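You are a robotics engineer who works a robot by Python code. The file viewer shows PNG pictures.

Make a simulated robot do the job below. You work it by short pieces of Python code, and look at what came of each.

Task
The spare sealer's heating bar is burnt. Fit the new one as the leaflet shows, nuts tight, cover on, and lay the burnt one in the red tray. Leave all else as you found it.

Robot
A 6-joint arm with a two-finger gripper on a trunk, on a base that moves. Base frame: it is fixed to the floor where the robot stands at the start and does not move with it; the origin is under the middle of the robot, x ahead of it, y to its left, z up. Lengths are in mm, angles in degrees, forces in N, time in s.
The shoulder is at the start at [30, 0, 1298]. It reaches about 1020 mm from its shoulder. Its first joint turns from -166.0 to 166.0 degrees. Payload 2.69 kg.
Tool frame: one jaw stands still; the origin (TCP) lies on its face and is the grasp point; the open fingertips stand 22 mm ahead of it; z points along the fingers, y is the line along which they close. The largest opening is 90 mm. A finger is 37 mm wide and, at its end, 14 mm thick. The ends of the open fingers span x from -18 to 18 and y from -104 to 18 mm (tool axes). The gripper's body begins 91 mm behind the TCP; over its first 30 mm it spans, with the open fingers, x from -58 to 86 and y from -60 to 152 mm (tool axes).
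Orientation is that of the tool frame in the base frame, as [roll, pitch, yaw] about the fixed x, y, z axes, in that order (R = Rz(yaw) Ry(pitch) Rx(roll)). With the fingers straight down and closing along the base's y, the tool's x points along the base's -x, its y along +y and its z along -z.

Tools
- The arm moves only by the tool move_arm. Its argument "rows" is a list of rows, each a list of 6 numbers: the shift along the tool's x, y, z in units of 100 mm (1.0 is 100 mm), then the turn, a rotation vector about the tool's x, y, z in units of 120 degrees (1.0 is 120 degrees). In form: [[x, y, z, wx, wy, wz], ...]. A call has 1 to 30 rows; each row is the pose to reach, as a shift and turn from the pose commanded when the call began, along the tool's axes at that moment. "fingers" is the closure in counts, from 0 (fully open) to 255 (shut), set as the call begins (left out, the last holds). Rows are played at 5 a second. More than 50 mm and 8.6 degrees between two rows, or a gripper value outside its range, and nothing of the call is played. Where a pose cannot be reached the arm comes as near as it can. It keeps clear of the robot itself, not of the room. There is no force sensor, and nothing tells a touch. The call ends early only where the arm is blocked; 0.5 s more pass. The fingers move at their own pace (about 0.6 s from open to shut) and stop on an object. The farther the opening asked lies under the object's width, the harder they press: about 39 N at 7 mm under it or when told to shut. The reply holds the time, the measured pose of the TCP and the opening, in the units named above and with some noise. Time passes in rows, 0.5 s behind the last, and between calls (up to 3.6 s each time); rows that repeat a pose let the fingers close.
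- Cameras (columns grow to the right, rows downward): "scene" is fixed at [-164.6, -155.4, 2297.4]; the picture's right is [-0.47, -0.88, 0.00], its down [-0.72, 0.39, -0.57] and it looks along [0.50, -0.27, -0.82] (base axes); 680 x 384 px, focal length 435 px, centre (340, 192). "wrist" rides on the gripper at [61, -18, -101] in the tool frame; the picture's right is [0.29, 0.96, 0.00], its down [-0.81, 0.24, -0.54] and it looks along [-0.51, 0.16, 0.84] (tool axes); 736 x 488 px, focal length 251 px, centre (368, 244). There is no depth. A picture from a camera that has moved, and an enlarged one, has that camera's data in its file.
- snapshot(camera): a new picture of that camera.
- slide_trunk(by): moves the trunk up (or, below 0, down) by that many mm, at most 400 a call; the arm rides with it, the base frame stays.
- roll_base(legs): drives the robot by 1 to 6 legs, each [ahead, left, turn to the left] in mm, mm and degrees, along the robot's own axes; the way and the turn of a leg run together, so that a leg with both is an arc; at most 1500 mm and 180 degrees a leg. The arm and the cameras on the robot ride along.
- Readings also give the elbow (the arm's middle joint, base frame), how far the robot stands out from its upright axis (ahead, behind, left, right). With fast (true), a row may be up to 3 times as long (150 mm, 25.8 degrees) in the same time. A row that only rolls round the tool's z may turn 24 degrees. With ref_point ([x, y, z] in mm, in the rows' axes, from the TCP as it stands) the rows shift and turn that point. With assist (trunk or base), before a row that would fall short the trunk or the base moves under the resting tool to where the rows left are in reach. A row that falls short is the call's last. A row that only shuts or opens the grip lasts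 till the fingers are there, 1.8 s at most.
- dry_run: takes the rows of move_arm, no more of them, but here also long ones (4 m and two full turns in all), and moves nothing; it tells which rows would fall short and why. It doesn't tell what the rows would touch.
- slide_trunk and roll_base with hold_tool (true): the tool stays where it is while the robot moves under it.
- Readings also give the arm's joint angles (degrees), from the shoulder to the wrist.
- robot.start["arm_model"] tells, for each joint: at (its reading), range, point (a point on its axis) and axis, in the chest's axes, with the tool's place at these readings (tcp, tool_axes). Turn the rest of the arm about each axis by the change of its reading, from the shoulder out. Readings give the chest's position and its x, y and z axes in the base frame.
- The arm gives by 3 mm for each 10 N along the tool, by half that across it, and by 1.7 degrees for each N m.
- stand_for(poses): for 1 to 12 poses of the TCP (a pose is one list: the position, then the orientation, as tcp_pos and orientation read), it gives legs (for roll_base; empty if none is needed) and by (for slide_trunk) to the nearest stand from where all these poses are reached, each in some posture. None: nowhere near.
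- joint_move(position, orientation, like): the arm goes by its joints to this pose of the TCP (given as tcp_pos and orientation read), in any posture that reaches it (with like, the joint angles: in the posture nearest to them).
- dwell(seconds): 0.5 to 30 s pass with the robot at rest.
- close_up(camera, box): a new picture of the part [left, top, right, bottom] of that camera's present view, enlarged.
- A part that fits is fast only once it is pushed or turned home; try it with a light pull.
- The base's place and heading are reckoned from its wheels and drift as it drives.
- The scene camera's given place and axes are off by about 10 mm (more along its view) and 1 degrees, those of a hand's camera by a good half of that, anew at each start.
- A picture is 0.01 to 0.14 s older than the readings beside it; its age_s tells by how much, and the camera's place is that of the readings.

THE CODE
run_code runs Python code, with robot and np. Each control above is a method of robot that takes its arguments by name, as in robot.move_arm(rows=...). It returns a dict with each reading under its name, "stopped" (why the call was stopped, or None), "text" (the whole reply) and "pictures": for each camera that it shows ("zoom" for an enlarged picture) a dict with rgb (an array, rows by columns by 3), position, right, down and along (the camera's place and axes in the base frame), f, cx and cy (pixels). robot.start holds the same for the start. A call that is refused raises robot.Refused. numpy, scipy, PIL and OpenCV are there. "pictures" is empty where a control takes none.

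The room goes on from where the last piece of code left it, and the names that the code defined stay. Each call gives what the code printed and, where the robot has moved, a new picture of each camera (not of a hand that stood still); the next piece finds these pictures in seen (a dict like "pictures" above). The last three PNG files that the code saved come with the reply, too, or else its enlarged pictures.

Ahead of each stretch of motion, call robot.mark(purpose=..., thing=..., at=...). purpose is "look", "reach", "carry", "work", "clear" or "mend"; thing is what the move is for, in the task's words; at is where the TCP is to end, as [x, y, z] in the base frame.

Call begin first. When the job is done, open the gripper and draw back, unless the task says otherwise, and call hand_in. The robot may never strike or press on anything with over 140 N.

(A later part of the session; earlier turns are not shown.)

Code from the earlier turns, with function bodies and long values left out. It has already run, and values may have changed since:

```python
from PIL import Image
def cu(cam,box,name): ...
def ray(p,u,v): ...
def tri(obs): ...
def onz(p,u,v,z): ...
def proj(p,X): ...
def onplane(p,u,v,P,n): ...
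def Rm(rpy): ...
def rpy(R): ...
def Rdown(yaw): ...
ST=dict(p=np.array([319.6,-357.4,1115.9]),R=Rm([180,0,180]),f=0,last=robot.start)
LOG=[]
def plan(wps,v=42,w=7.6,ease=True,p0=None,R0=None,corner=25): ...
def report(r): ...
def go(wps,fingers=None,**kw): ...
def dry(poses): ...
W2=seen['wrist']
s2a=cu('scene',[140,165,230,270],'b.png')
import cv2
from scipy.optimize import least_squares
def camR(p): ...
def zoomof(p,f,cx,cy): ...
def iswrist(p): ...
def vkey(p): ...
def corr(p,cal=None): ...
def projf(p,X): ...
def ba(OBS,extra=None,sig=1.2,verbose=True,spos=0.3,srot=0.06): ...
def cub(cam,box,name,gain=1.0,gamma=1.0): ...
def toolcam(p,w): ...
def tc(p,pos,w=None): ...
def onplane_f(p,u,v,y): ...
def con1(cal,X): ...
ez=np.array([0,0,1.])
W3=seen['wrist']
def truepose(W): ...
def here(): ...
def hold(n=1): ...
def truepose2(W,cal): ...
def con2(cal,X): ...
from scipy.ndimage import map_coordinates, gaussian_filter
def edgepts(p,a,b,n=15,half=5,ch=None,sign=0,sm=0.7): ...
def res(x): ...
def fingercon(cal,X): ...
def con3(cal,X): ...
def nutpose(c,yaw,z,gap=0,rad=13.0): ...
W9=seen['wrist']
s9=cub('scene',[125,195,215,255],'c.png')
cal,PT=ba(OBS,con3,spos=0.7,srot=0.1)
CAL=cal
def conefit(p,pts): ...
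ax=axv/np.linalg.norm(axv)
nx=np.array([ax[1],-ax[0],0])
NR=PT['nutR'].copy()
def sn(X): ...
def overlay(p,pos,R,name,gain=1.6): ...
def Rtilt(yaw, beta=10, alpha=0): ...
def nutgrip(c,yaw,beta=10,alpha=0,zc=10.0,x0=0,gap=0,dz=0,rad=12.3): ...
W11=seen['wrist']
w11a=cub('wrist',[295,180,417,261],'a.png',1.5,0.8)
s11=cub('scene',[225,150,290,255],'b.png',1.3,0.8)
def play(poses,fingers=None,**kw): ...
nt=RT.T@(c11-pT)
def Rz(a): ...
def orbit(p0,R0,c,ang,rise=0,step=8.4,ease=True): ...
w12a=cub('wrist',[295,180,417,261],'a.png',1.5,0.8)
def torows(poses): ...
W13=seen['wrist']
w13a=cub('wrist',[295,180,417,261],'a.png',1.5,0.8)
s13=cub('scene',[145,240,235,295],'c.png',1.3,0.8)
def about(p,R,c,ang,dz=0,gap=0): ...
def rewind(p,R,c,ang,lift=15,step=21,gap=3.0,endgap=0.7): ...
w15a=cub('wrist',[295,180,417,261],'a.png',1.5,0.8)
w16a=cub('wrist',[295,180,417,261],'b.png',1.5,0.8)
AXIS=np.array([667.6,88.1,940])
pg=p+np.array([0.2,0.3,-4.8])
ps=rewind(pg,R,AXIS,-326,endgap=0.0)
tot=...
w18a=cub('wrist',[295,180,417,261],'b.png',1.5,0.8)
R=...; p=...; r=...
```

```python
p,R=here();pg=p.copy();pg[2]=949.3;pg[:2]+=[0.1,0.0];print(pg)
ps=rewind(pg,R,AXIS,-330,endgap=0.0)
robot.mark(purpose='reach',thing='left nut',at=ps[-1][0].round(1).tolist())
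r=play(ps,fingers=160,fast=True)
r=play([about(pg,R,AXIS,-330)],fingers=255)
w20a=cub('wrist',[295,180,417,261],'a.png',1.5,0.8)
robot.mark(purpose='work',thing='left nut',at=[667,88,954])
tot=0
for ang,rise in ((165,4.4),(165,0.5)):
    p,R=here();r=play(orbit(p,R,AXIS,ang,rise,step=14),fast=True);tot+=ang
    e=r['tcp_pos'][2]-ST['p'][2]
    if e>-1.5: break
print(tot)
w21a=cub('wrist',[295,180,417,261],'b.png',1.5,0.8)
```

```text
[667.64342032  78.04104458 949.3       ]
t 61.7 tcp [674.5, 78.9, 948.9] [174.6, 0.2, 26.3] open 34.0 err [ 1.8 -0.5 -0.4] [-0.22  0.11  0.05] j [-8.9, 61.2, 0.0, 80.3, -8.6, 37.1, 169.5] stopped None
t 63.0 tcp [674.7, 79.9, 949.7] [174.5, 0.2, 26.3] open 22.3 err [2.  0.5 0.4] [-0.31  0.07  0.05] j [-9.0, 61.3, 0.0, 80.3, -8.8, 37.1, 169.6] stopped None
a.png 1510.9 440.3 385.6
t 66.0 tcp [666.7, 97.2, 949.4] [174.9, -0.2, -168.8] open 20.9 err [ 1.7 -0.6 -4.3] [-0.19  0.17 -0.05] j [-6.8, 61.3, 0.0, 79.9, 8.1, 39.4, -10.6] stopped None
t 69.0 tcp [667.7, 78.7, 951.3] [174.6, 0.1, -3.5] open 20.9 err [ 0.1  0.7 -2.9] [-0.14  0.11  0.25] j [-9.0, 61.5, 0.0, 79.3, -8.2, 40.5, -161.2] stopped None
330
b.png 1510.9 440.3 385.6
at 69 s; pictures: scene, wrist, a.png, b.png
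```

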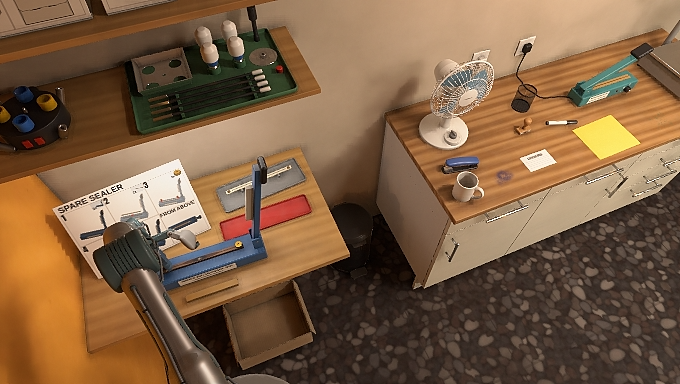

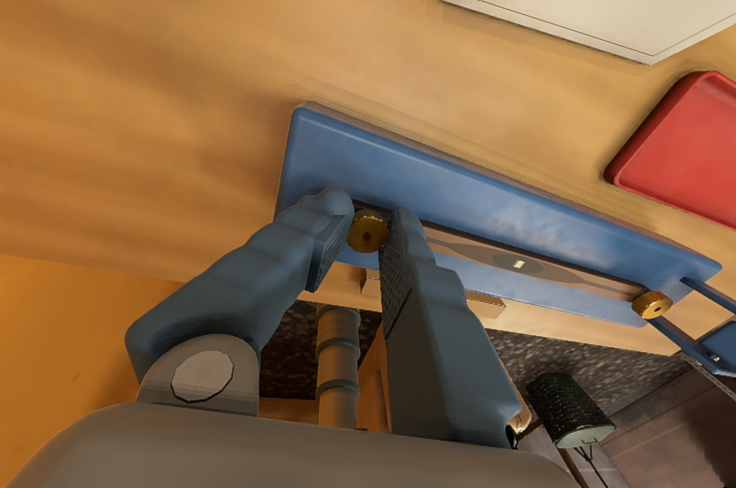

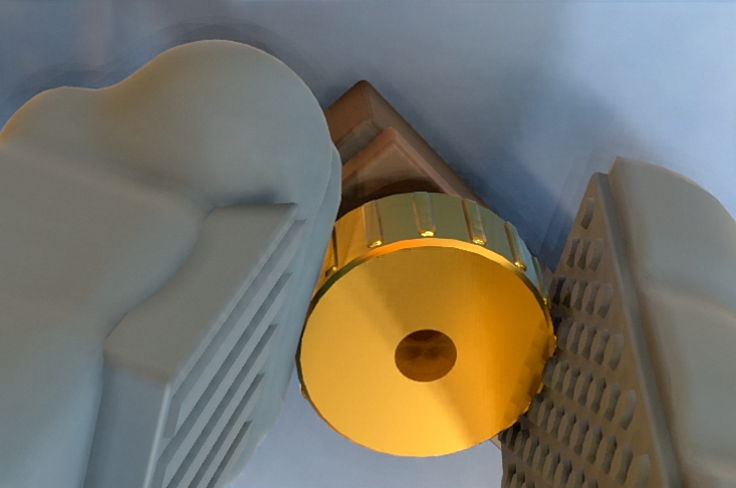

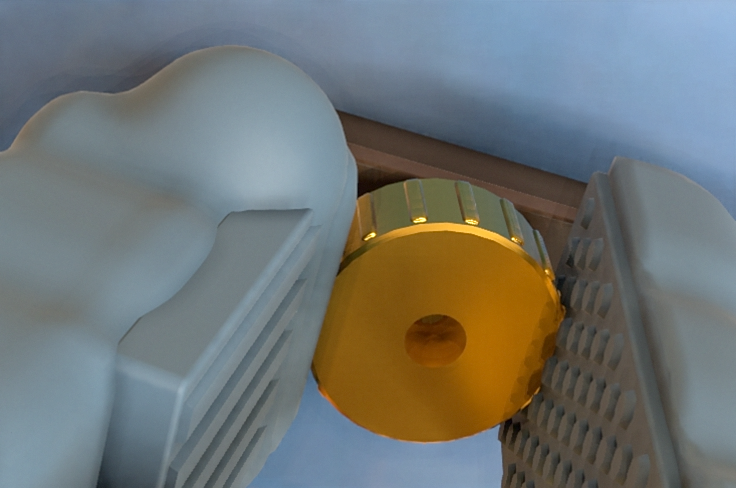

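```python
L=[('11',w11a,432,342),('12',w12a,435,344),('13',w13a,436,344),('15',w15a,433,359),('16',w16a,433,355),('18',w18a,431,353),('20',w20a,426,355),('21',w21a,436,341)]
tiles=[]
for n,p,u,v in L:
    c=p['rgb'][v-45:v+45,u-45:u+45].astype(float);c=(c-c.min())/(np.percentile(c,99)-c.min());c=(np.clip(c,0,1)**0.7*255).astype(np.uint8)
    tiles.append(cv2.resize(c,None,fx=4,fy=4,interpolation=cv2.INTER_CUBIC))
Image.fromarray(np.vstack([np.hstack(tiles[:4]),np.hstack(tiles[4:])])).save('a.png')
for n,p,h,a,b in (('13',w13a,(436,344),(350,133),(585,172)),('16',w16a,(433,355),(350,138),(580,186)),('18',w18a,(431,353),(350,131),(578,196)),('21',w21a,(436,341),(345,111),(582,181))):
    c=corr(p);pts=edgepts(p,a,b,n=12,half=6,ch=[-.3,0.3,1],sm=1.5)
    nb=np.array([sn(onz(c,u,v,910.2))[1] for u,v in pts]);n0=np.median(nb)-9
    print(n,np.median(nb).round(2),nb.std().round(2),sn(onplane(c,*h,NR+nx*n0,nx)))
s21=cub('scene',[145,245,205,285],'b.png',1.5,0.7)
```

```text
13 6.4 0.04 [258.5  -2.6 935.1]
16 7.4 0.05 [259.2  -1.6 935.9]
18 6.3 0.0 [258.6  -2.7 936.1]
21 6.8 0.05 [258.5  -2.2 936.7]
b.png 4179.4 1924.0 -508.8
at 69 s; pictures: a.png, b.png
```

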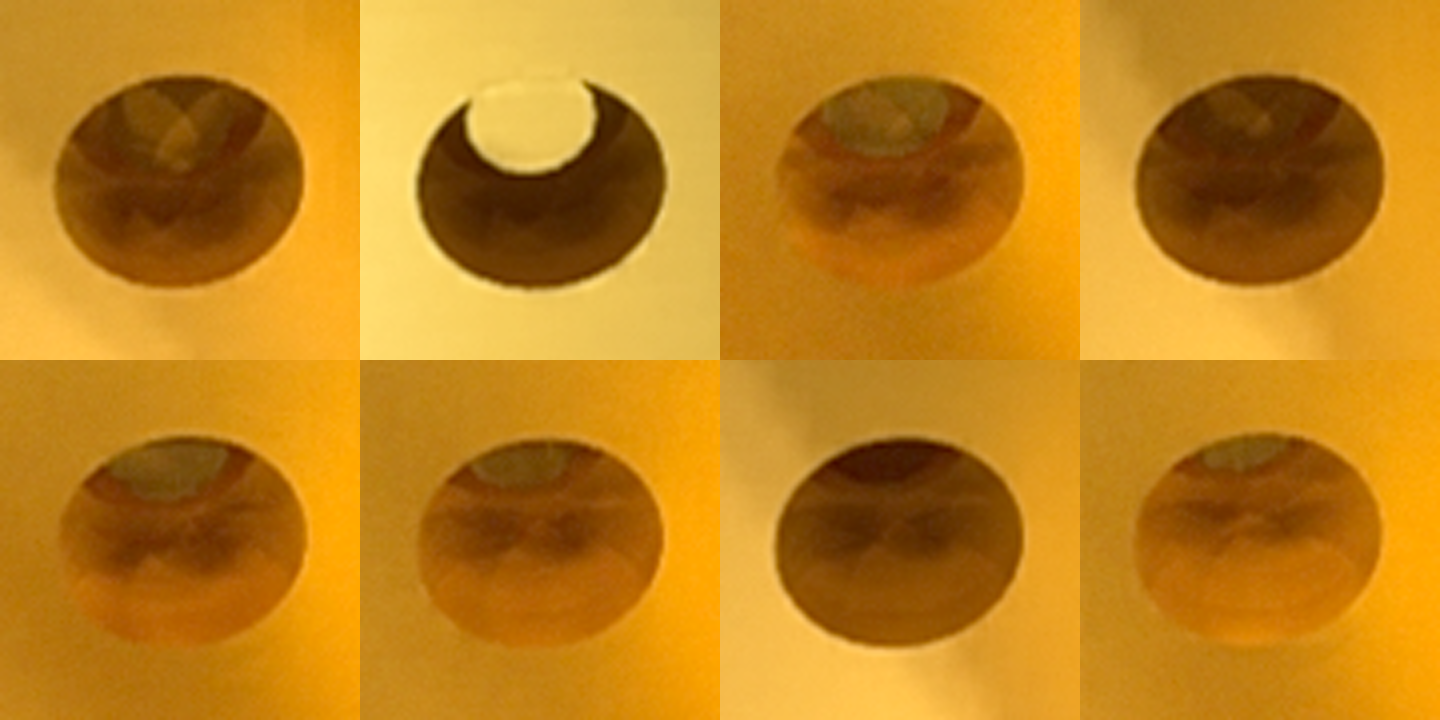

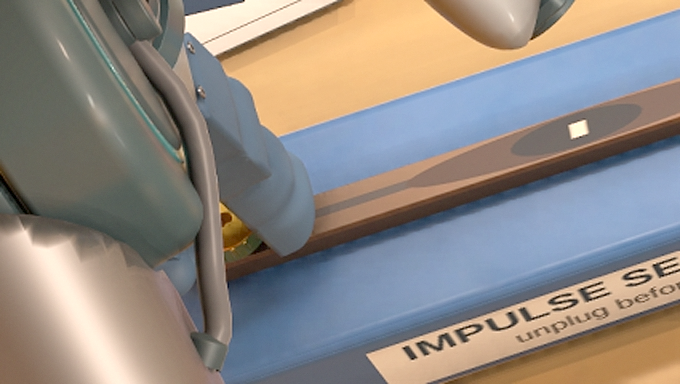

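```python
TURN={'L':1311}
def holetile(p):
    g=p['rgb'].astype(float);b=gaussian_filter(g[...,0]+g[...,1],2)
    sub=b[300:400,380:490];t=(np.median(sub)+sub.min())/2;ys,xs=np.nonzero(sub<t);u,v=int(xs.mean()+380),int(ys.mean()+300)
    c=g[v-45:v+45,u-45:u+45];c=(c-c.min())/(np.percentile(c,99)-c.min());c=(np.clip(c,0,1)**0.7*255).astype(np.uint8)
    return cv2.resize(c,None,fx=4,fy=4,interpolation=cv2.INTER_CUBIC)
def strokeL(zg):
    p,R=here();pg=p.copy();pg[2]=zg
    ps=rewind(pg,R,AXIS,-330,endgap=0.0,step=24)
    robot.mark(purpose='reach',thing='left nut',at=ps[-1][0].round(1).tolist())
    play(ps,fingers=160,fast=True);r0=play(hold(1),fingers=255)
    p,R=here();ps=orbit(p,R,AXIS,330,0.8,step=18);n=len(ps)
    ps=[(q+ez*4.0*np.clip((i-(n-6))/4,0,1),Q) for i,(q,Q) in enumerate(ps)]
    robot.mark(purpose='work',thing='left nut',at=ps[-1][0].round(1).tolist())
    r=play(ps,fast=True);TURN['L']+=330
    return r['tcp_pos'][2]-ST['p'][2]
tiles=[];zg=950.0
for k in range(2):
    e=strokeL(zg);zg+=0.75
    w=cub('wrist',[295,180,417,261],'b.png',1.5,0.8);tiles.append(holetile(w))
    if e>-1.3: break
print(TURN);Image.fromarray(np.hstack(tiles)).save('a.png')
```

```text
t 73.3 tcp [674.9, 79.7, 949.5] [174.4, 0.2, 26.1] open 33.9 err [ 2.2  0.3 -0.5] [-0.4   0.03 -0.15] j [-8.9, 61.2, 0.0, 80.3, -9.0, 37.2, 169.9] stopped None
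t 73.8 tcp [674.8, 79.1, 949.8] [174.6, 0.0, 26.3] open 22.6 err [ 2.1 -0.3 -0.2] [-0.13 -0.07  0.05] j [-8.9, 61.1, 0.0, 80.7, -8.6, 36.7, 169.5] stopped None
t 78.3 tcp [668.0, 78.5, 954.7] [174.4, 0.1, -3.6] open 20.7 err [ 0.4  0.5 -0.1] [-0.34  0.12  0.15] j [-9.0, 61.4, 0.0, 79.1, -8.3, 40.9, -161.1] stopped None
b.png 1510.9 440.3 385.6
{'L': 1641}
at 78 s; pictures: scene, wrist, b.png, a.png
```

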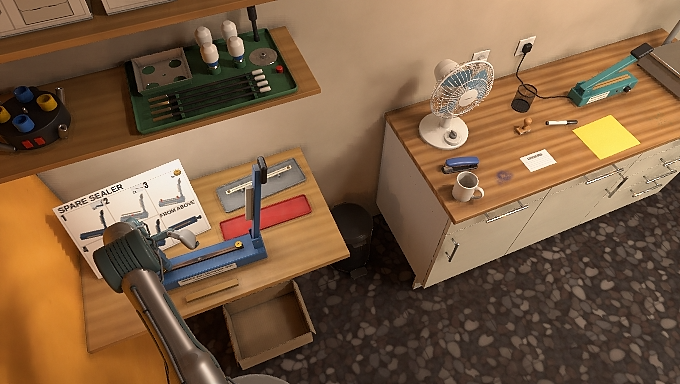

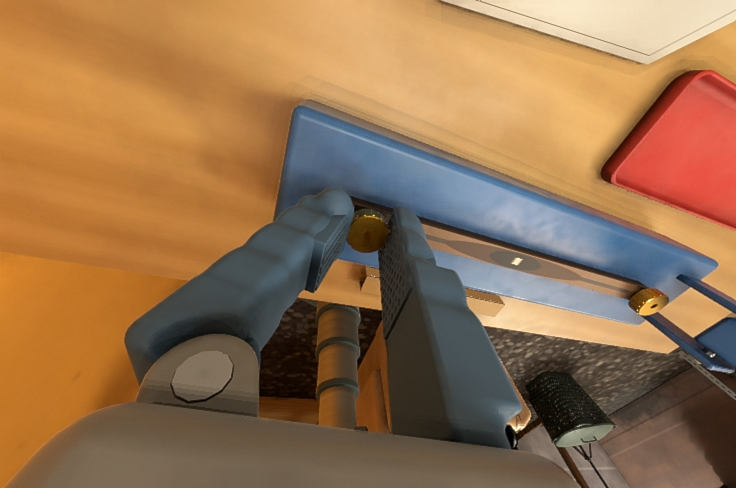

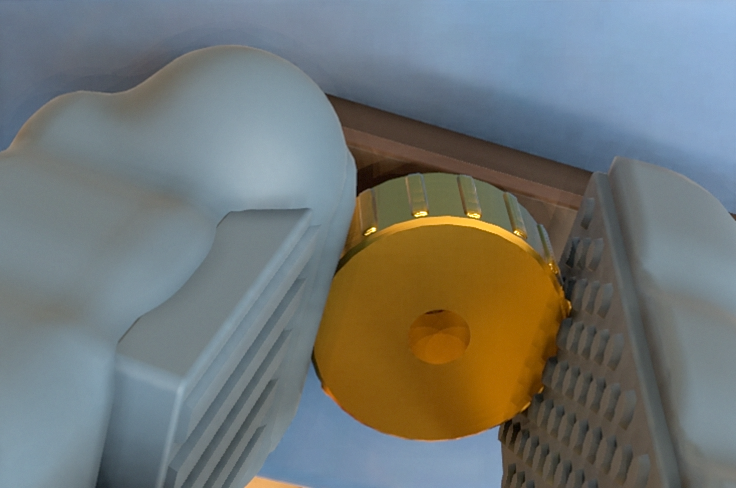

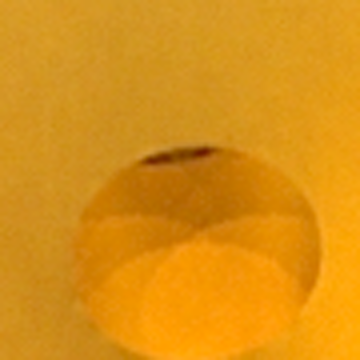

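```python
w22a=w;W22=seen['wrist']
p,R=here();LFREE=here()
robot.mark(purpose='carry',thing='left nut',at=(p+24*ez).round(1).tolist())
r=play([(p+z*ez,R) for z in (3,9,17,24)])
w23a=cub('wrist',[295,170,417,251],'a.png',1.5,0.8)
w23b=cub('wrist',[295,190,417,271],'b.png',1.5,0.8)
```

```text
t 79.6 tcp [668.9, 78.7, 979.7] [174.4, -0.1, -3.8] open 20.7 err [1.3 0.7 0.9] [-0.36 -0.08 -0.05] j [-9.0, 58.7, 0.0, 80.1, -8.2, 42.4, -161.0] stopped None
a.png 1510.9 440.3 445.8
b.png 1510.9 440.3 325.3
at 80 s; pictures: scene, wrist, a.png, b.png
```

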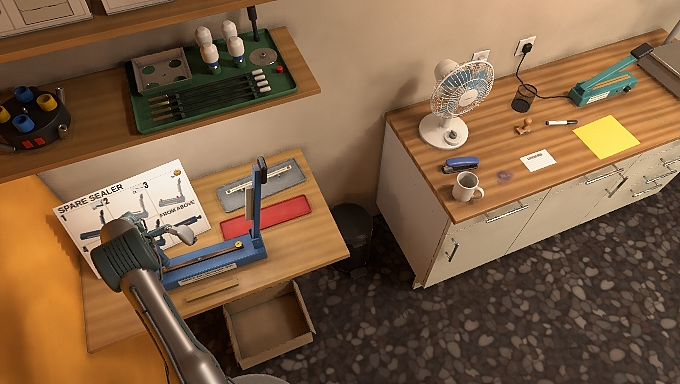

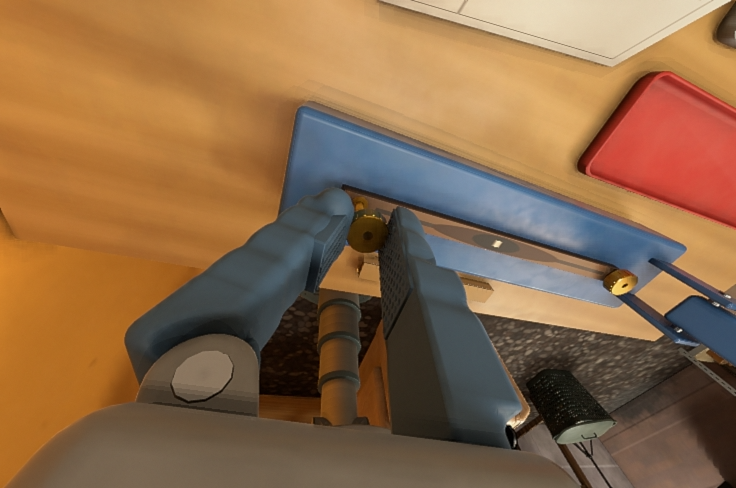

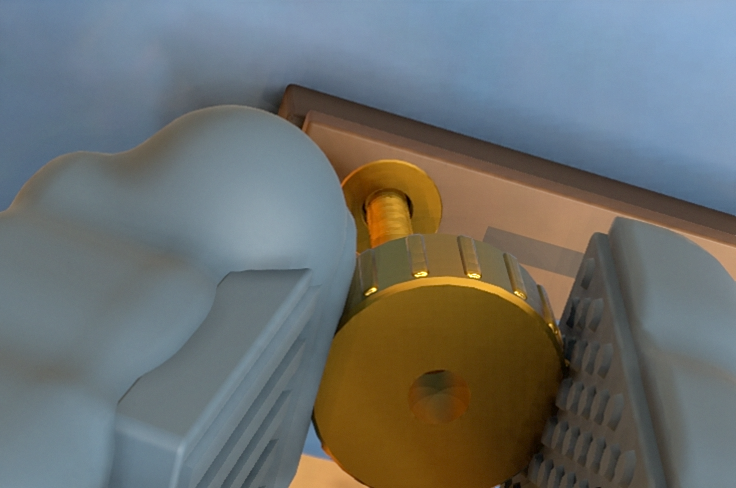

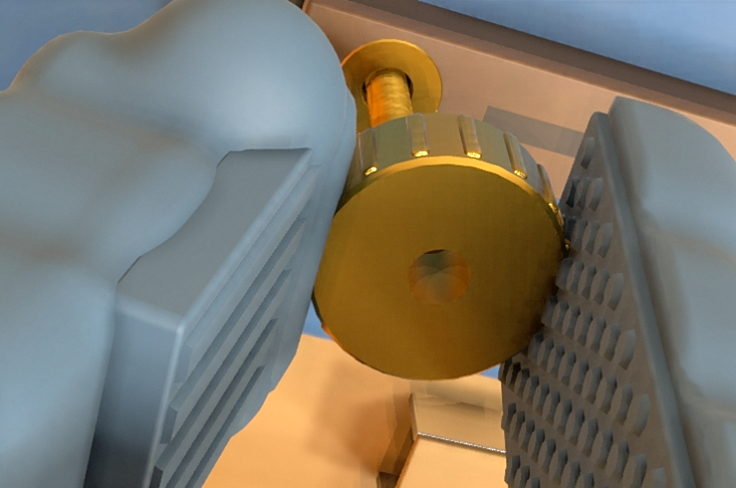

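```python
W23=seen['wrist']
p,R=here()
NLD=np.array([572,128.0]);off=(R@nt)[:2]
q=np.r_[NLD-off,871.8]
robot.mark(purpose='carry',thing='left nut',at=q.round(1).tolist())
a=plan([(np.r_[q[:2],972],R),(np.r_[q[:2],882],R)],v=36,corner=28)
b=plan([(q,R)],p0=a[-1][0],R0=R,v=5,ease=False)
r=play(a+b)
w24a=cub('wrist',[295,180,417,261],'a.png',1.5,0.8)
NUTL_DESK=here()
```

```text
t 81.9 tcp [572.7, 116.5, 873.7] [174.5, -0.3, -4.1] open 20.7 err [ 1.5 -1.2  1.9] [-0.27 -0.28 -0.35] j [-14.5, 63.3, 0.0, 94.6, -13.2, 24.0, -149.4] stopped None
a.png 1510.9 440.3 385.6
at 82 s; pictures: scene, wrist, a.png
```

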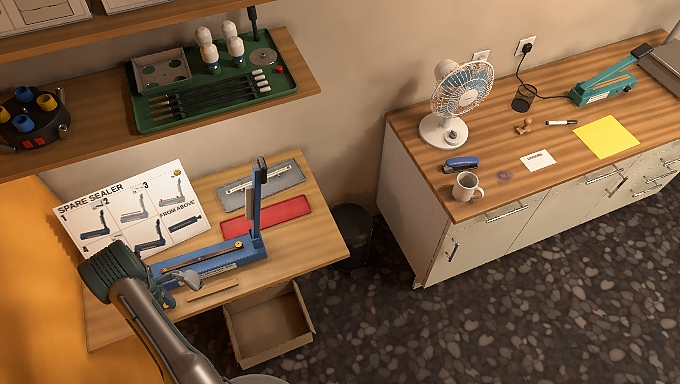

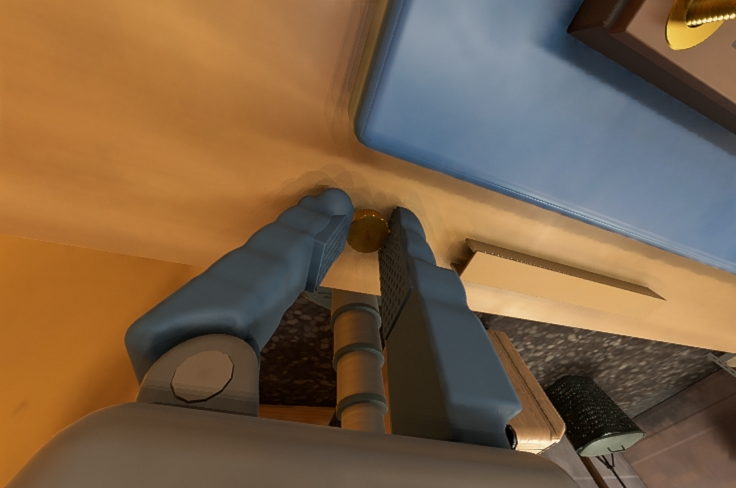

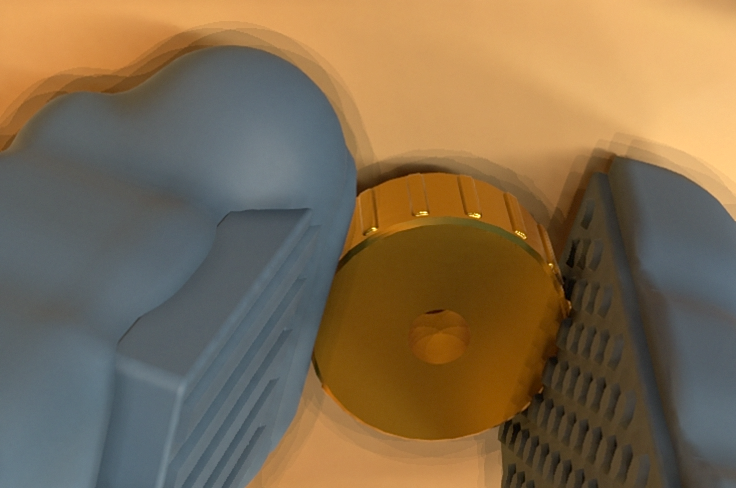

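```python
def intool(p,pos,R):
    c=corr(p);q=dict(c);q.update(position=R.T@(c['position']-pos),right=R.T@c['right'],down=R.T@c['down'],along=R.T@c['along']);return q
pT,RT=truepose(W2);c=intool(s2a,pT,RT)
print('box',[onplane(c,u,v,[-58,0,0],[1,0,0]) for u,v in [(381,177),(390,210),(397,222),(392,195)]])
pT,RT=truepose(W9);c=intool(s9,pT,RT)
print('lamp',[onplane(c,u,v,[0,0,0],[1,0,0]) for u,v in [(255,205),(345,147),(410,147),(460,160),(521,197)]])
print('knuckle',[[onplane(toolcam(W,CAL['w']),u,v,[x,0,0],[1,0,0]) for x in (18.5,0,-18.5)] for W,u,v in [(W11,125,335),(W11,135,372),(W3,111,345),(W3,125,398)]])
print('housing',[[onplane(toolcam(W3,CAL['w']),u,v,[0,0,z],[0,0,1]) for z in (-91,-95)] for u,v in [(130,404),(60,432),(0,488),(400,436),(545,458),(578,488)]])
s24=cub('scene',[120,255,215,325],'a.png',1.5,0.7)
w24b=cub('wrist',[620,0,736,77],'b.png',1.2,0.8)
im=(np.clip(s2a['rgb'][130:290,310:450]/255*1.8,0,1)**0.7*255).astype(np.uint8)
Image.fromarray(cv2.resize(im,None,fx=5,fy=5,interpolation=cv2.INTER_CUBIC)).save('c.png')
```

```text
box [array([ -58. ,  -56.3, -222.6]), array([ -58. ,  -83.4, -215.6]), array([ -58. ,  -81.2, -193.6]), array([ -58. ,  -50.5, -186.7])]
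lamp [array([   0. ,   42.2, -166.6]), array([   0. ,   91.7, -157.5]), array([   0. ,  118.4, -123.7]), array([  0. , 136.8, -87.4]), array([  0. , 155.3, -25.1])]
knuckle [[array([ 18.5, -61.5, -81.3]), array([  0. , -73.5, -69.9]), array([-18.5, -85.6, -58.5])], [array([ 18.5, -55.7, -87.3]), array([  0. , -65.4, -78.2]), array([-18.5, -75.2, -69.1])], [array([ 18.5, -62.1, -83.5]), array([  0. , -74.3, -72.9]), array([-18.5, -86.6, -62.4])], [array([ 18.5, -54.3, -91.1]), array([  0. , -63.5, -83.5]), array([-18.5, -72.7, -75.9])]]
housing [[array([ 16.5, -54.1, -91. ]), array([ 26.5, -49.3, -95. ])], [array([  2.6, -67.8, -91. ]), array([ 15.4, -60.3, -95. ])], [array([-34.5, -91.4, -91. ]), array([-14.3, -79.2, -95. ])], [array([ 17. ,  -9.5, -91. ]), array([ 27. , -13.6, -95. ])], [array([ 15.3,  22.6, -91. ]), array([ 25.6,  12.1, -95. ])], [array([  1.5,  42.3, -91. ]), array([ 14.5,  27.9, -95. ])]]
a.png 2388.2 1286.3 -345.6
b.png 1589.4 -1596.3 1546.4
at 82 s; pictures: a.png, b.png, c.png
```

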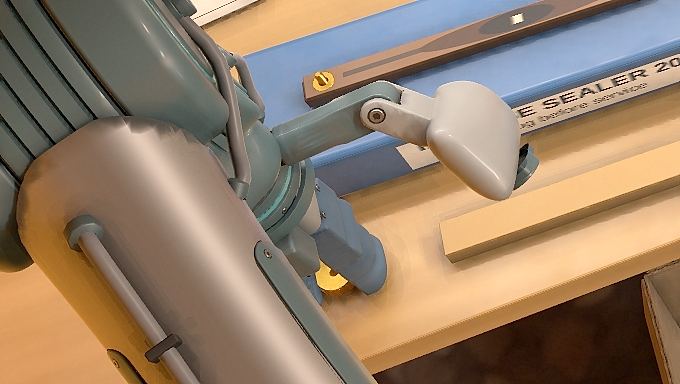

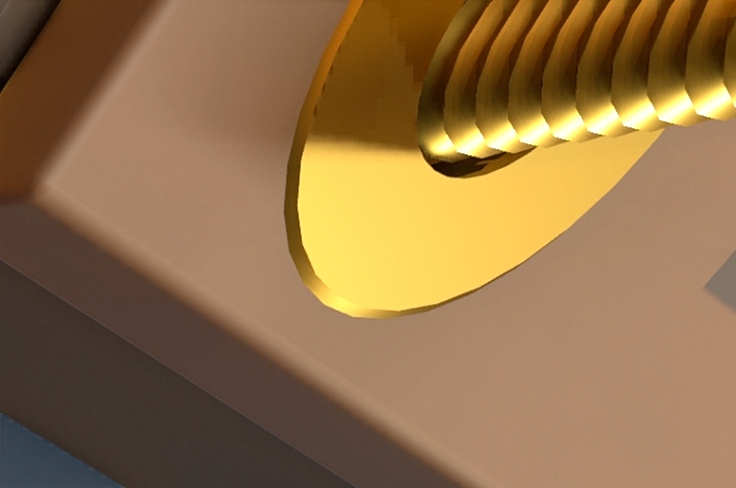

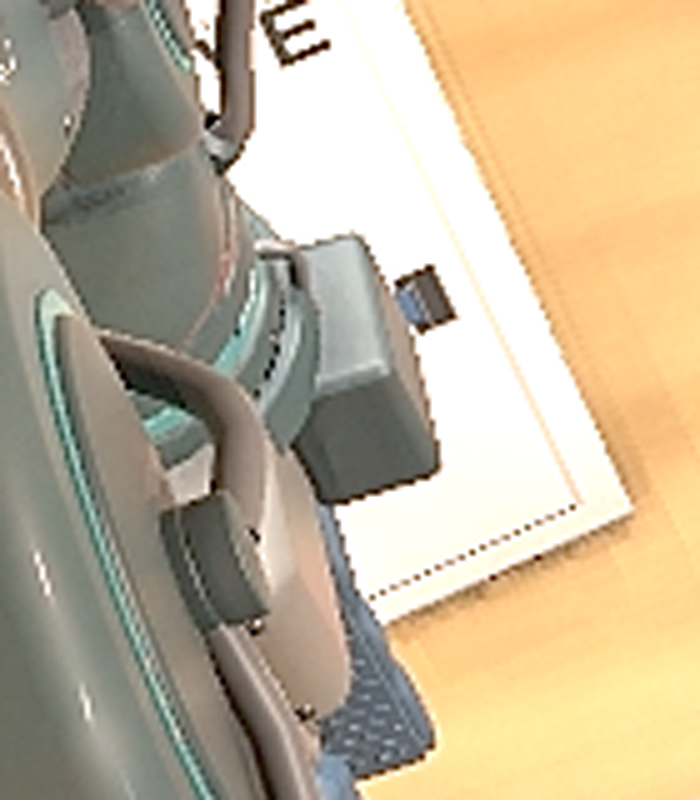

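```python
seenk=set()
for r in [robot.start]+LOG:
    R=Rm(r['orientation']);d=R.T@np.array([1,0,0.]);k=round(r['orientation'][2]/4)
    if k in seenk: continue
    seenk.add(k);print(r['orientation'],'dir',d.round(2),'support',round(r['stands out'][0]+3.2-r['tcp_pos'][0],1))
W24=seen['wrist']
cs={}
for nm,s,W in (('9',s9,W9),('24',s24,W24),('2',s2a,W2),('13',s13,W13),('11',s11,W11)):
    cs[nm]=intool(s,*truepose(W))
print('bolt',tri([(cs['9'],345,147),(cs['24'],377,115)]))
print('head -x end',tri([(cs['9'],521,197),(cs['24'],503,199),(cs['2'],383,58)]))
print('head by z', [[onplane(cs['24'],u,v,[0,y,0],[0,1,0]) for y in (140,150,160)] for u,v in [(503,199),(470,82),(530,165)]])
c=cs['2']
def f(x):
    X,Z,w,Z2=x
    return np.r_[projf(c,[X,w,Z])-[381,177],projf(c,[X,-w,Z])-[388,204],projf(c,[X,-w,Z2])-[398,223]]
s=least_squares(f,[-58,-130,18,-95]);print(s.x.round(1),s.fun.round(1))
```

```text
[179.9, -0.1, 180.0] dir [-1.  0. -0.] support 87.6
[179.9, 0.1, 95.0] dir [-0.09  1.    0.  ] support 171.0
[-180.0, 0.0, 83.1] dir [ 0.12  0.99 -0.  ] support 166.4
[180.0, 0.2, 22.1] dir [ 0.93  0.38 -0.  ] support 80.4
[175.2, 0.1, 112.9] dir [-0.39  0.92  0.08] support 162.9
[174.5, 0.4, -10.3] dir [ 0.98 -0.18 -0.02] support 94.0
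[174.5, -0.1, 27.2] dir [0.89 0.45 0.05] support 82.5
[175.1, 0.1, 147.1] dir [-0.84  0.54  0.05] support 140.6
[174.9, -0.3, -108.1] dir [-0.31 -0.95 -0.09] support 78.0
[174.5, 0.0, -7.5] dir [ 0.99 -0.13 -0.01] support 93.1
[175.1, 0.0, 136.1] dir [-0.72  0.69  0.06] support 153.6
[174.6, -0.4, -113.7] dir [-0.4  -0.91 -0.09] support 79.9
[174.5, -0.1, -3.6] dir [ 1.   -0.06 -0.  ] support 91.8
[174.9, -0.2, -168.8] dir [-0.98 -0.19 -0.02] support 64.5
bolt (array([  -6.6,   90.1, -166.7]), [0.2, 0.2])
head -x end (array([ -68.4,  134.5, -128.5]), [0.4, 1.0, 0.7])
head by z [[array([ -78.4,  140. , -150.5]), array([ -98.3,  150. , -189.7]), array([-118.1,  160. , -229. ])], [array([  -2.9,  140. , -153. ]), array([ -25.1,  150. , -192.2]), array([ -47.3,  160. , -231.4])], [array([-25.1, 140. , -71.6]), array([ -46.6,  150. , -113.3]), array([ -68.1,  160. , -155.1])]]
[ -44.5 -123.8   14.2  -92. ] [ 0.5 -0.1 -0.3 -0.  -0.2  0.1]
at 82 s; pictures: none, as the robot has not moved
```

```python
def grip(c,yaw,beta,alpha,zc,dz=0,gap=0,x0=0):
    R=Rtilt(yaw,beta,alpha);return np.array(c,float)-R@np.array([x0,-11.0,zc])+ez*dz+Rdown(yaw)[:,1]*gap,R
BR=(7.5,4.0,9.0)
p,R=here();yh=R[:,1]*[1,1,0]
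NRc=NR+np.array([0.3,0.3,0])
h=grip(NRc,48,*BR,dz=24,gap=4)
pre=[(p+yh*1.0+ez*0.8,R),(p+yh*3+ez*3,R),(p+yh*3+ez*16,R)]
wps=[(p+[5,-5,85],Rtilt(320,5,0)),(np.array([615,60,990]),Rtilt(220,5,0)),(np.array([645,-50,990]),Rtilt(120,6,2)),(h[0]+ax*30+ez*10,Rtilt(60,7.5,4)),h]
ps=pre+plan(wps,p0=pre[-1][0],R0=R,v=45,w=21,corner=30)
print(len(ps))
robot.mark(purpose='reach',thing='right nut',at=h[0].round(1).tolist())
r=play(ps,fingers=160,fast=True)
```

```text
19
t 86.7 tcp [647.2, -178.7, 974.3] [172.2, 4.0, 47.8] open 33.8 err [ 1.4 -0.4  1.6] [-0.2  -0.22 -0.18] j [13.5, 56.7, 0.0, 86.3, -13.4, 32.5, 129.3] stopped None
at 87 s; pictures: scene, wrist
```

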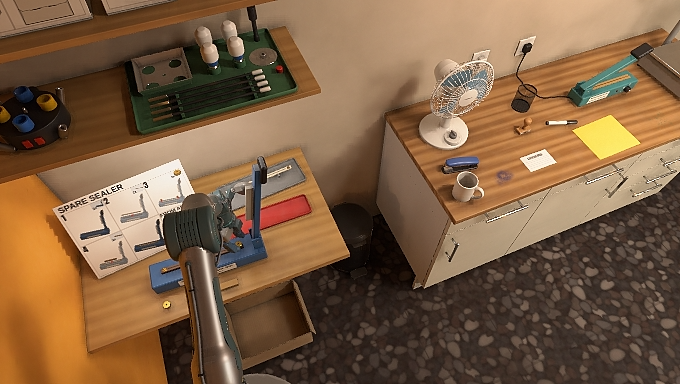

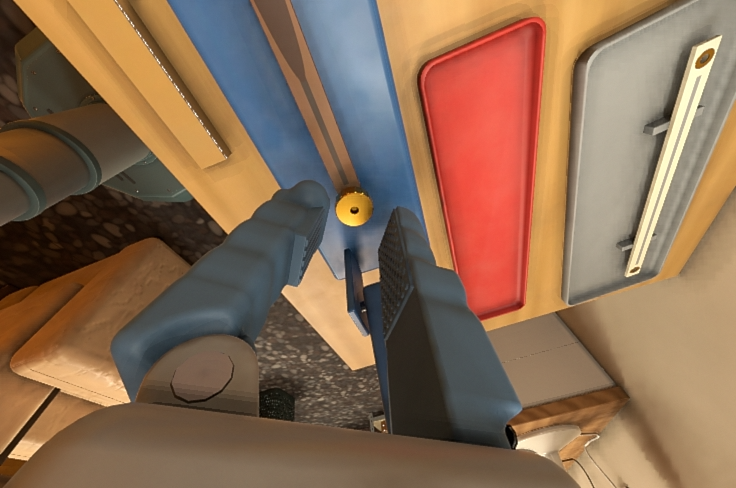

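```python
W25=seen['wrist']
w25a=cub('wrist',[295,165,417,246],'a.png',1.2,0.9)
s25=cub('scene',[195,160,295,260],'b.png',1.5,0.7)
w25b=cub('wrist',[630,20,736,140],'c.png')
w25c=robot.close_up(camera='wrist',box=[560,210,700,315])['pictures']['zoom']
w25d=robot.close_up(camera='wrist',box=[400,5,600,130])['pictures']['zoom']
w25e=robot.close_up(camera='wrist',box=[440,260,580,350])['pictures']['zoom']
print(proj(corr(w25a),NR),truepose(W25)[0],proj(corr(w25b),PT['eyeL']),proj(corr(w25c),PT['eyeR']))
```

```text
a.png 1510.9 440.3 476.0
b.png 1671.8 704.8 122.9
c.png 1019.8 -760.5 910.9
[347.3 266.4] [ 646.98018162 -180.52471147  974.6102691 ] [610.2 151.4] [389.9 272.5]
at 87 s; pictures: a.png, b.png, c.png
```

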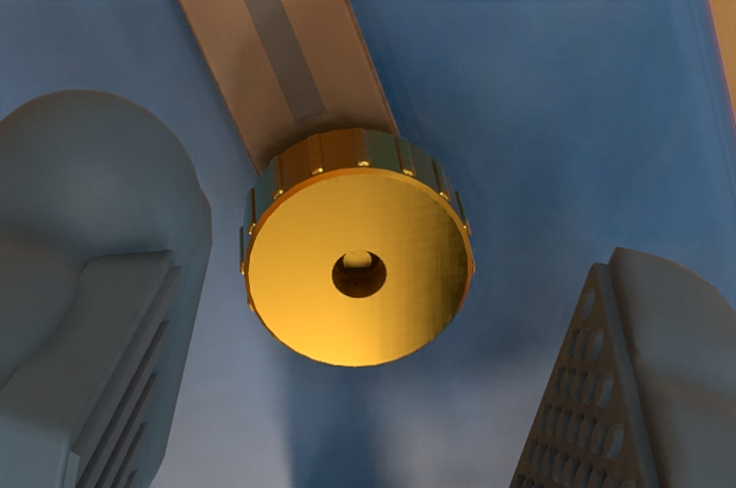

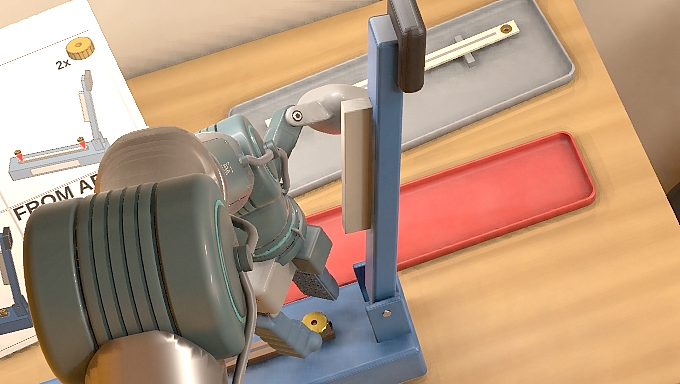

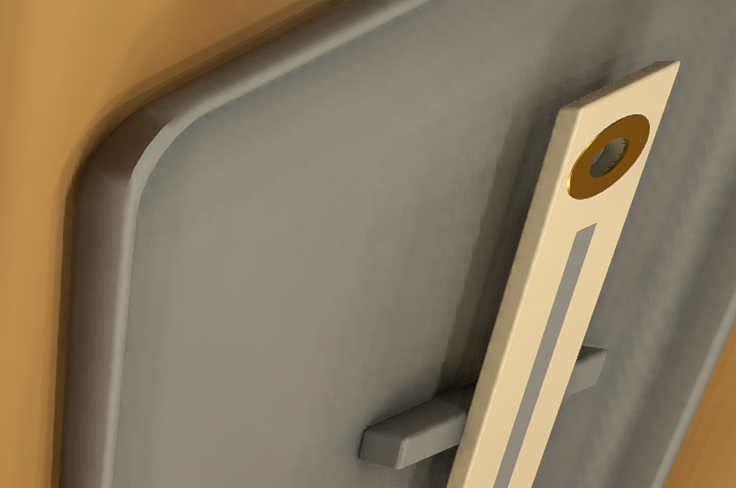

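```python
pT,RT=truepose(W25);c25=onz(corr(w25a),359,274,938.4);n25=RT.T@(c25-pT);print(c25,n25.round(1))
p,R=here();NRc=p+R@n25;print('cmd frame nut',NRc)
NRc[2]=938.4-1.2
ps=[grip(NRc,y,*BR,dz=dz,gap=g) for y,dz,g in ((45,21,4),(39,15,3.5),(33,8,3),(29,3,2.2),(28,0,0.8))]
robot.mark(purpose='reach',thing='right nut',at=ps[-1][0].round(1).tolist())
r=play(ps)
w26=cub('wrist',[295,180,417,261],'a.png',1.2,0.9)
r=play([grip(NRc,28,*BR)],fingers=255)
w27=cub('wrist',[295,180,417,261],'b.png',1.2,0.9)
s27=cub('scene',[195,160,295,260],'c.png',1.5,0.7)
```

```text
[ 635.5 -171.4  938.4] [  1.6 -19.3  33.9]
cmd frame nut [ 634.23458657 -169.10275067  936.57179402]
t 88.0 tcp [642.4, -178.8, 949.7] [172.6, 4.0, 28.2] open 33.8 err [ 2.6 -0.7  2.2] [0.09 0.05 0.19] j [13.3, 59.9, 0.0, 84.0, -14.4, 34.8, 150.1] stopped None
a.png 1510.9 440.3 385.6
t 88.5 tcp [639.2, -177.9, 948.9] [172.5, 4.0, 27.6] open 22.0 err [-0.2 -0.5  1.4] [ 0.   0.  -0.4] j [13.2, 59.9, 0.0, 84.0, -14.6, 34.8, 151.0] stopped None
b.png 1510.9 440.3 385.6
c.png 1671.8 704.8 122.9
at 89 s; pictures: scene, wrist, a.png, b.png, c.png
```

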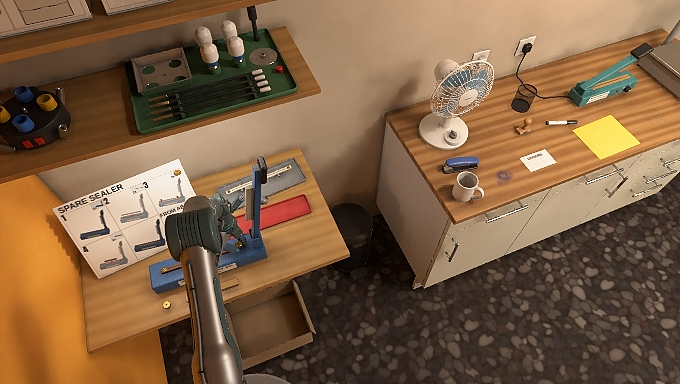

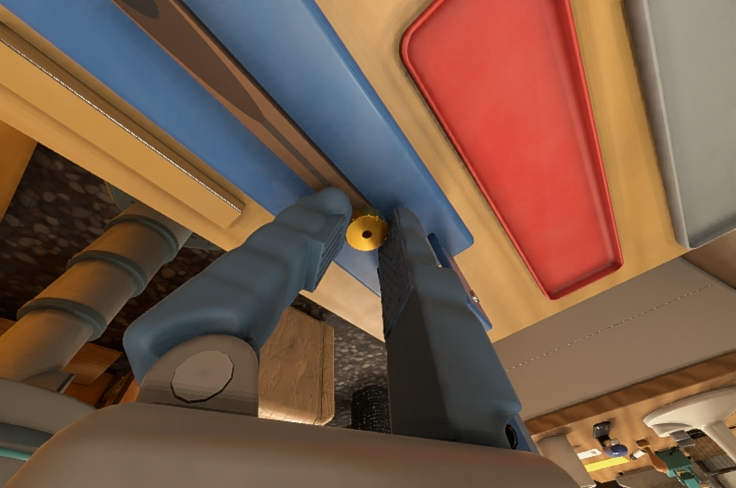

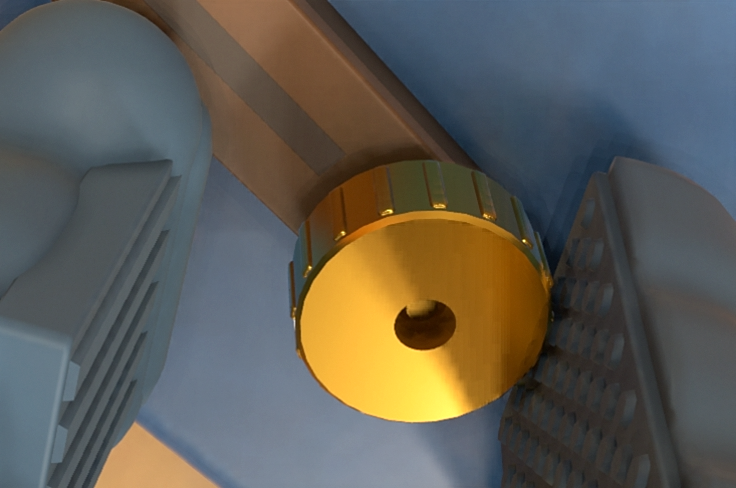

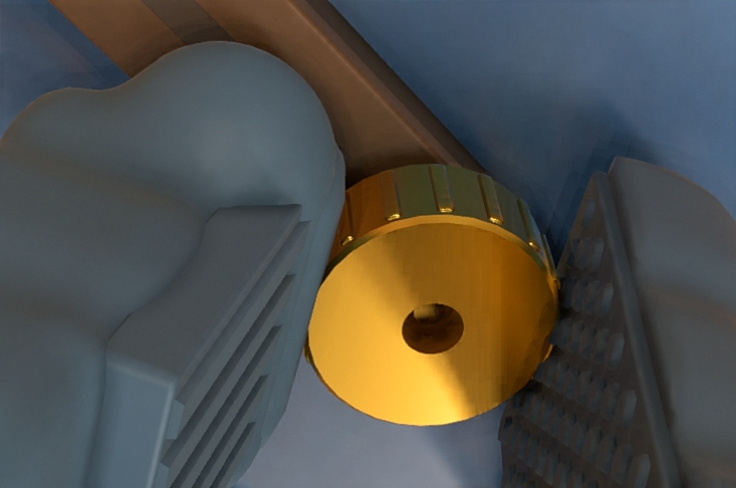

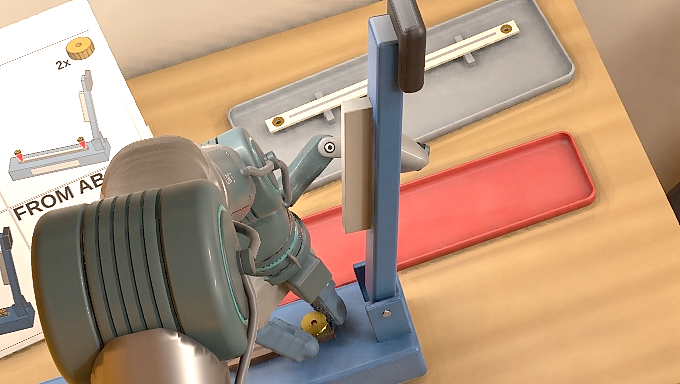

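```python
p,R=here();NRc[:2]+=[-0.5,0.0];p0,R0=grip(NRc,28,*BR)
ps=orbit(p0,R0,NRc,107,0.25)
robot.mark(purpose='work',thing='right nut',at=ps[-1][0].round(1).tolist())
r=play(ps);TURN['R']=107
w28=cub('wrist',[295,180,417,261],'a.png',1.2,0.9)
w28b=cub('wrist',[0,260,340,488],'b.png',1.5,0.7)
s28=cub('scene',[205,180,285,260],'c.png',1.5,0.7)
```

```text
t 91.6 tcp [642.4, -162.4, 949.0] [172.3, 4.4, 134.8] open 22.0 err [ 2.3 -0.7  1.2] [-0.14 -0.42 -0.19] j [16.6, 57.5, 0.0, 90.1, 10.9, 24.9, 18.7] stopped None
a.png 1510.9 440.3 385.6
b.png 536.8 787.6 -34.2
c.png 2089.7 796.0 57.6
at 92 s; pictures: scene, wrist, a.png, b.png, c.png
```

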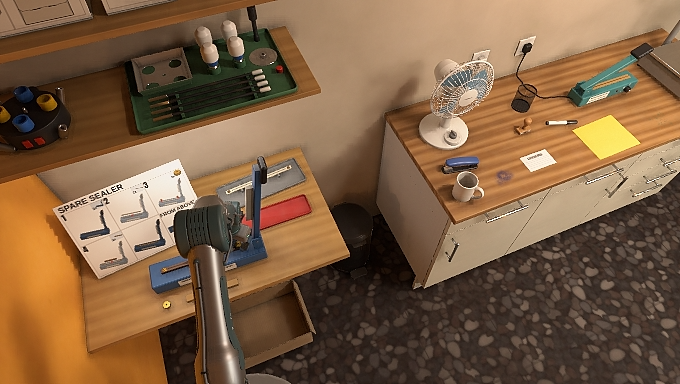

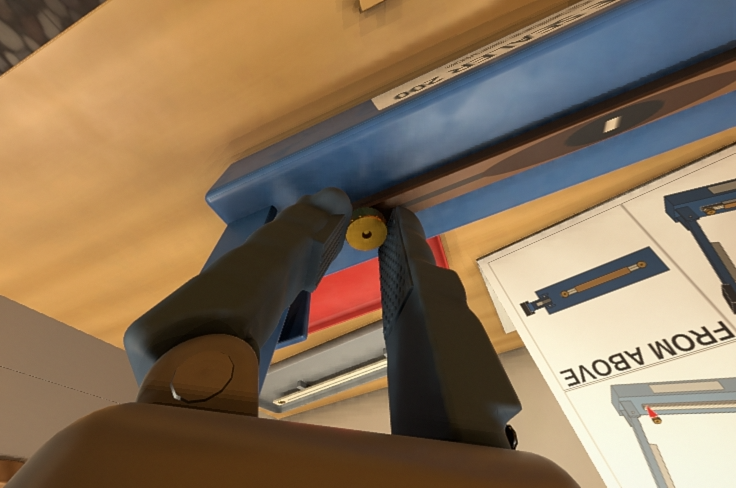

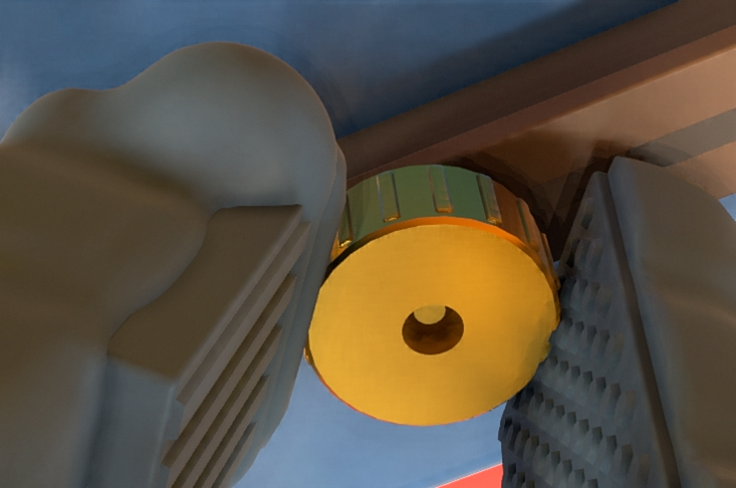

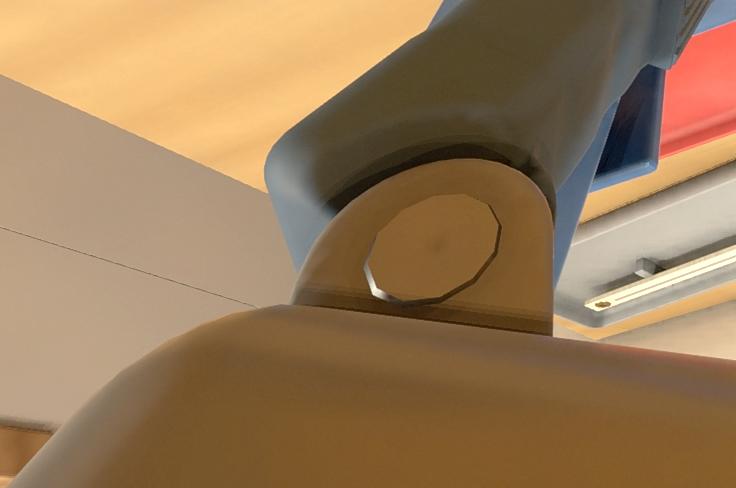

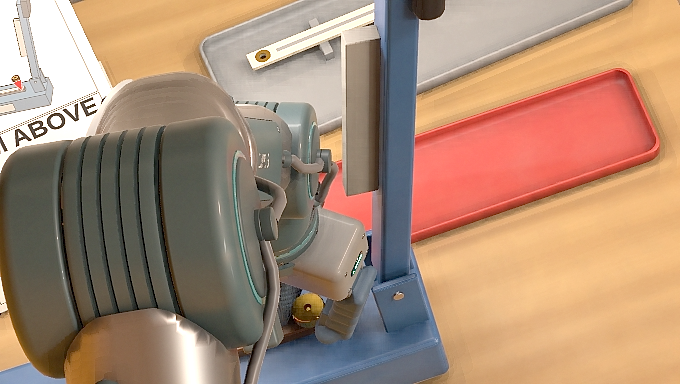

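```python
W28=seen['wrist']
c=corr(s27);print('bracket',[sn(onplane(c,u,v,NR+nx*-25,nx)) for u,v in [(367,310),(402,300),(378,342)]])
prof={}
for nm,W,pts in (('22',W28,[(322,189),(302,197),(285,207),(250,232),(205,270),(165,295),(127,330)]),('34',W25,[(297,182),(278,189),(260,203),(225,235),(185,275),(145,305),(113,340)])):
    prof[nm]=np.array([onplane(toolcam(W,CAL['w']),u,v,[15,0,0],[1,0,0]) for u,v in pts]);print(nm,prof[nm][:,1:].tolist())
def boxdist(P,lo,hi): return np.linalg.norm(np.maximum(np.maximum(lo-P,P-hi),0),axis=-1)
def clear_moving(p,R,nm):
    pr=prof[nm];t=np.linspace(0,len(pr)-1,40);yz=np.c_[np.interp(t,range(len(pr)),pr[:,1]),np.interp(t,range(len(pr)),pr[:,2])]
    X=np.concatenate([np.c_[np.full(40,x),yz] for x in np.linspace(-17,17,7)])@R.T+p-NRc+[0,0,938.4]
    P=np.c_[X@ax,X@nx,X[:,2]];b=min(boxdist(P,np.array([-82,-25.5,910]),np.array([-49,-20.5,976])).min(),boxdist(P,np.array([-82,20.5,910]),np.array([-49,25.5,976])).min())
    Q=P.copy();Q[:,0]+=(P[:,2]-961)*np.tan(np.radians(10));l=boxdist(Q,np.array([-77,-15,948]),np.array([-56,15,1330])).min()
    return round(b,1),round(l,1)
for y in (115,125,130,135,140):
    print(y,clear_moving(*grip(NRc,y,*BR),'22'),clear_moving(*grip(NRc,y,*BR),'34'),clear_moving(*grip(NRc,y,*BR,gap=3),'34'),clear_moving(*grip(NRc,y,*BR,gap=3,dz=5),'34'))
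```

```text
bracket [array([-49.5, -25. , 974.5]), array([-81.4, -25. , 972.2]), array([-49.3, -25. , 912. ])]
22 [[-40.6, 20.8], [-47.8, 4.0], [-52.0, -10.6], [-57.2, -35.2], [-60.3, -57.6], [-63.6, -68.1], [-64.3, -78.0]]
34 [[-54.2, 21.2], [-59.8, 6.0], [-61.8, -12.6], [-63.2, -40.1], [-63.5, -60.8], [-65.4, -71.7], [-64.9, -80.5]]
115 (np.float64(12.6), np.float64(20.8)) (np.float64(10.5), np.float64(22.8)) (np.float64(11.0), np.float64(21.7)) (np.float64(11.0), np.float64(21.1))
125 (np.float64(4.9), np.float64(14.9)) (np.float64(2.8), np.float64(13.9)) (np.float64(3.7), np.float64(13.2)) (np.float64(3.7), np.float64(12.8))
130 (np.float64(1.9), np.float64(12.5)) (np.float64(0.0), np.float64(9.3)) (np.float64(0.0), np.float64(9.1)) (np.float64(0.0), np.float64(9.1))
135 (np.float64(0.6), np.float64(10.3)) (np.float64(0.0), np.float64(4.9)) (np.float64(0.0), np.float64(5.7)) (np.float64(0.0), np.float64(6.1))
140 (np.float64(1.5), np.float64(7.9)) (np.float64(0.0), np.float64(1.5)) (np.float64(0.0), np.float64(4.0)) (np.float64(0.0), np.float64(4.8))
at 92 s; pictures: none, as the robot has not moved
```

```python
prof['fix']=np.array([onplane(toolcam(W28,CAL['w']),u,v,[15,0,0],[1,0,0]) for u,v in [(411,211),(425,235),(437,266),(457,272),(467,305),(495,350),(520,405)]]);print(prof['fix'][:,1:].tolist())
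cs['27']=intool(s27,*truepose(w27));cs['25']=intool(s25,*truepose(W25))
print('bolt',tri([(cs['9'],345,147),(cs['24'],377,115),(cs['27'],329,147),(cs['25'],296,116)]),'end',proj(cs['27'],[-68.4,134.5,-128.5]))
LAMP=[((0,35,-135),(-5,90,-165),13),((-5,90,-165),(-22,118,-158),12),((-8,145,-150),(-52,132,-135),25)]
def leverdist(X):
    P=np.c_[(X-NR)@ax,(X-NR)@nx,X[:,2]];Q=P.copy();Q[:,0]+=(P[:,2]-961)*np.tan(np.radians(10))
    return np.minimum(np.minimum(boxdist(Q,np.array([-77,-15,948]),np.array([-56,15,1330])),boxdist(Q,np.array([-56,-10,1078]),np.array([-32.5,10,1250]))),boxdist(Q,np.array([-95,-17,1250]),np.array([-77,17,1355])))
def clear_lamp(p,R):
    return [round(float((leverdist((np.linspace(a,b,12))@R.T+p)-r).min()),1) for a,b,r in LAMP]
for y in (14,18,22,28):
    print(y,clear_lamp(*grip(NR,y,*BR)),clear_lamp(*grip(NR,y,*BR,gap=3,dz=6)),clear_moving(*grip(NRc,y,*BR,gap=3),'fix'))
for y in (120,122,124,126):
    print(y,clear_moving(*grip(NRc,y,*BR),'22'),clear_moving(*grip(NRc,y,*BR,gap=1),'34'))
```

```text
[[11.8, 23.7], [15.0, -2.9], [14.9, -28.5], [23.6, -29.4], [21.0, -48.7], [23.6, -65.8], [23.0, -80.7]]
bolt (array([  -7.8,   90.4, -167.8]), [0.5, 0.6, 0.8, 0.4]) end [427.3 161.4]
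14 [7.7, 2.6, 0.3] [8.1, 3.6, 2.2] (np.float64(21.9), np.float64(21.9))
18 [11.8, 9.6, 0.9] [12.2, 10.9, 2.8] (np.float64(22.0), np.float64(21.6))
22 [15.7, 16.5, 1.8] [16.2, 18.0, 3.8] (np.float64(22.0), np.float64(21.4))
28 [21.4, 25.8, 6.4] [21.9, 27.4, 8.6] (np.float64(21.2), np.float64(21.5))
120 (np.float64(8.9), np.float64(17.7)) (np.float64(6.9), np.float64(18.0))
122 (np.float64(7.3), np.float64(16.5)) (np.float64(5.4), np.float64(16.3))
124 (np.float64(5.7), np.float64(15.4)) (np.float64(3.9), np.float64(14.5))
126 (np.float64(4.1), np.float64(14.4)) (np.float64(2.3), np.float64(12.7))
at 92 s; pictures: none, as the robot has not moved
```

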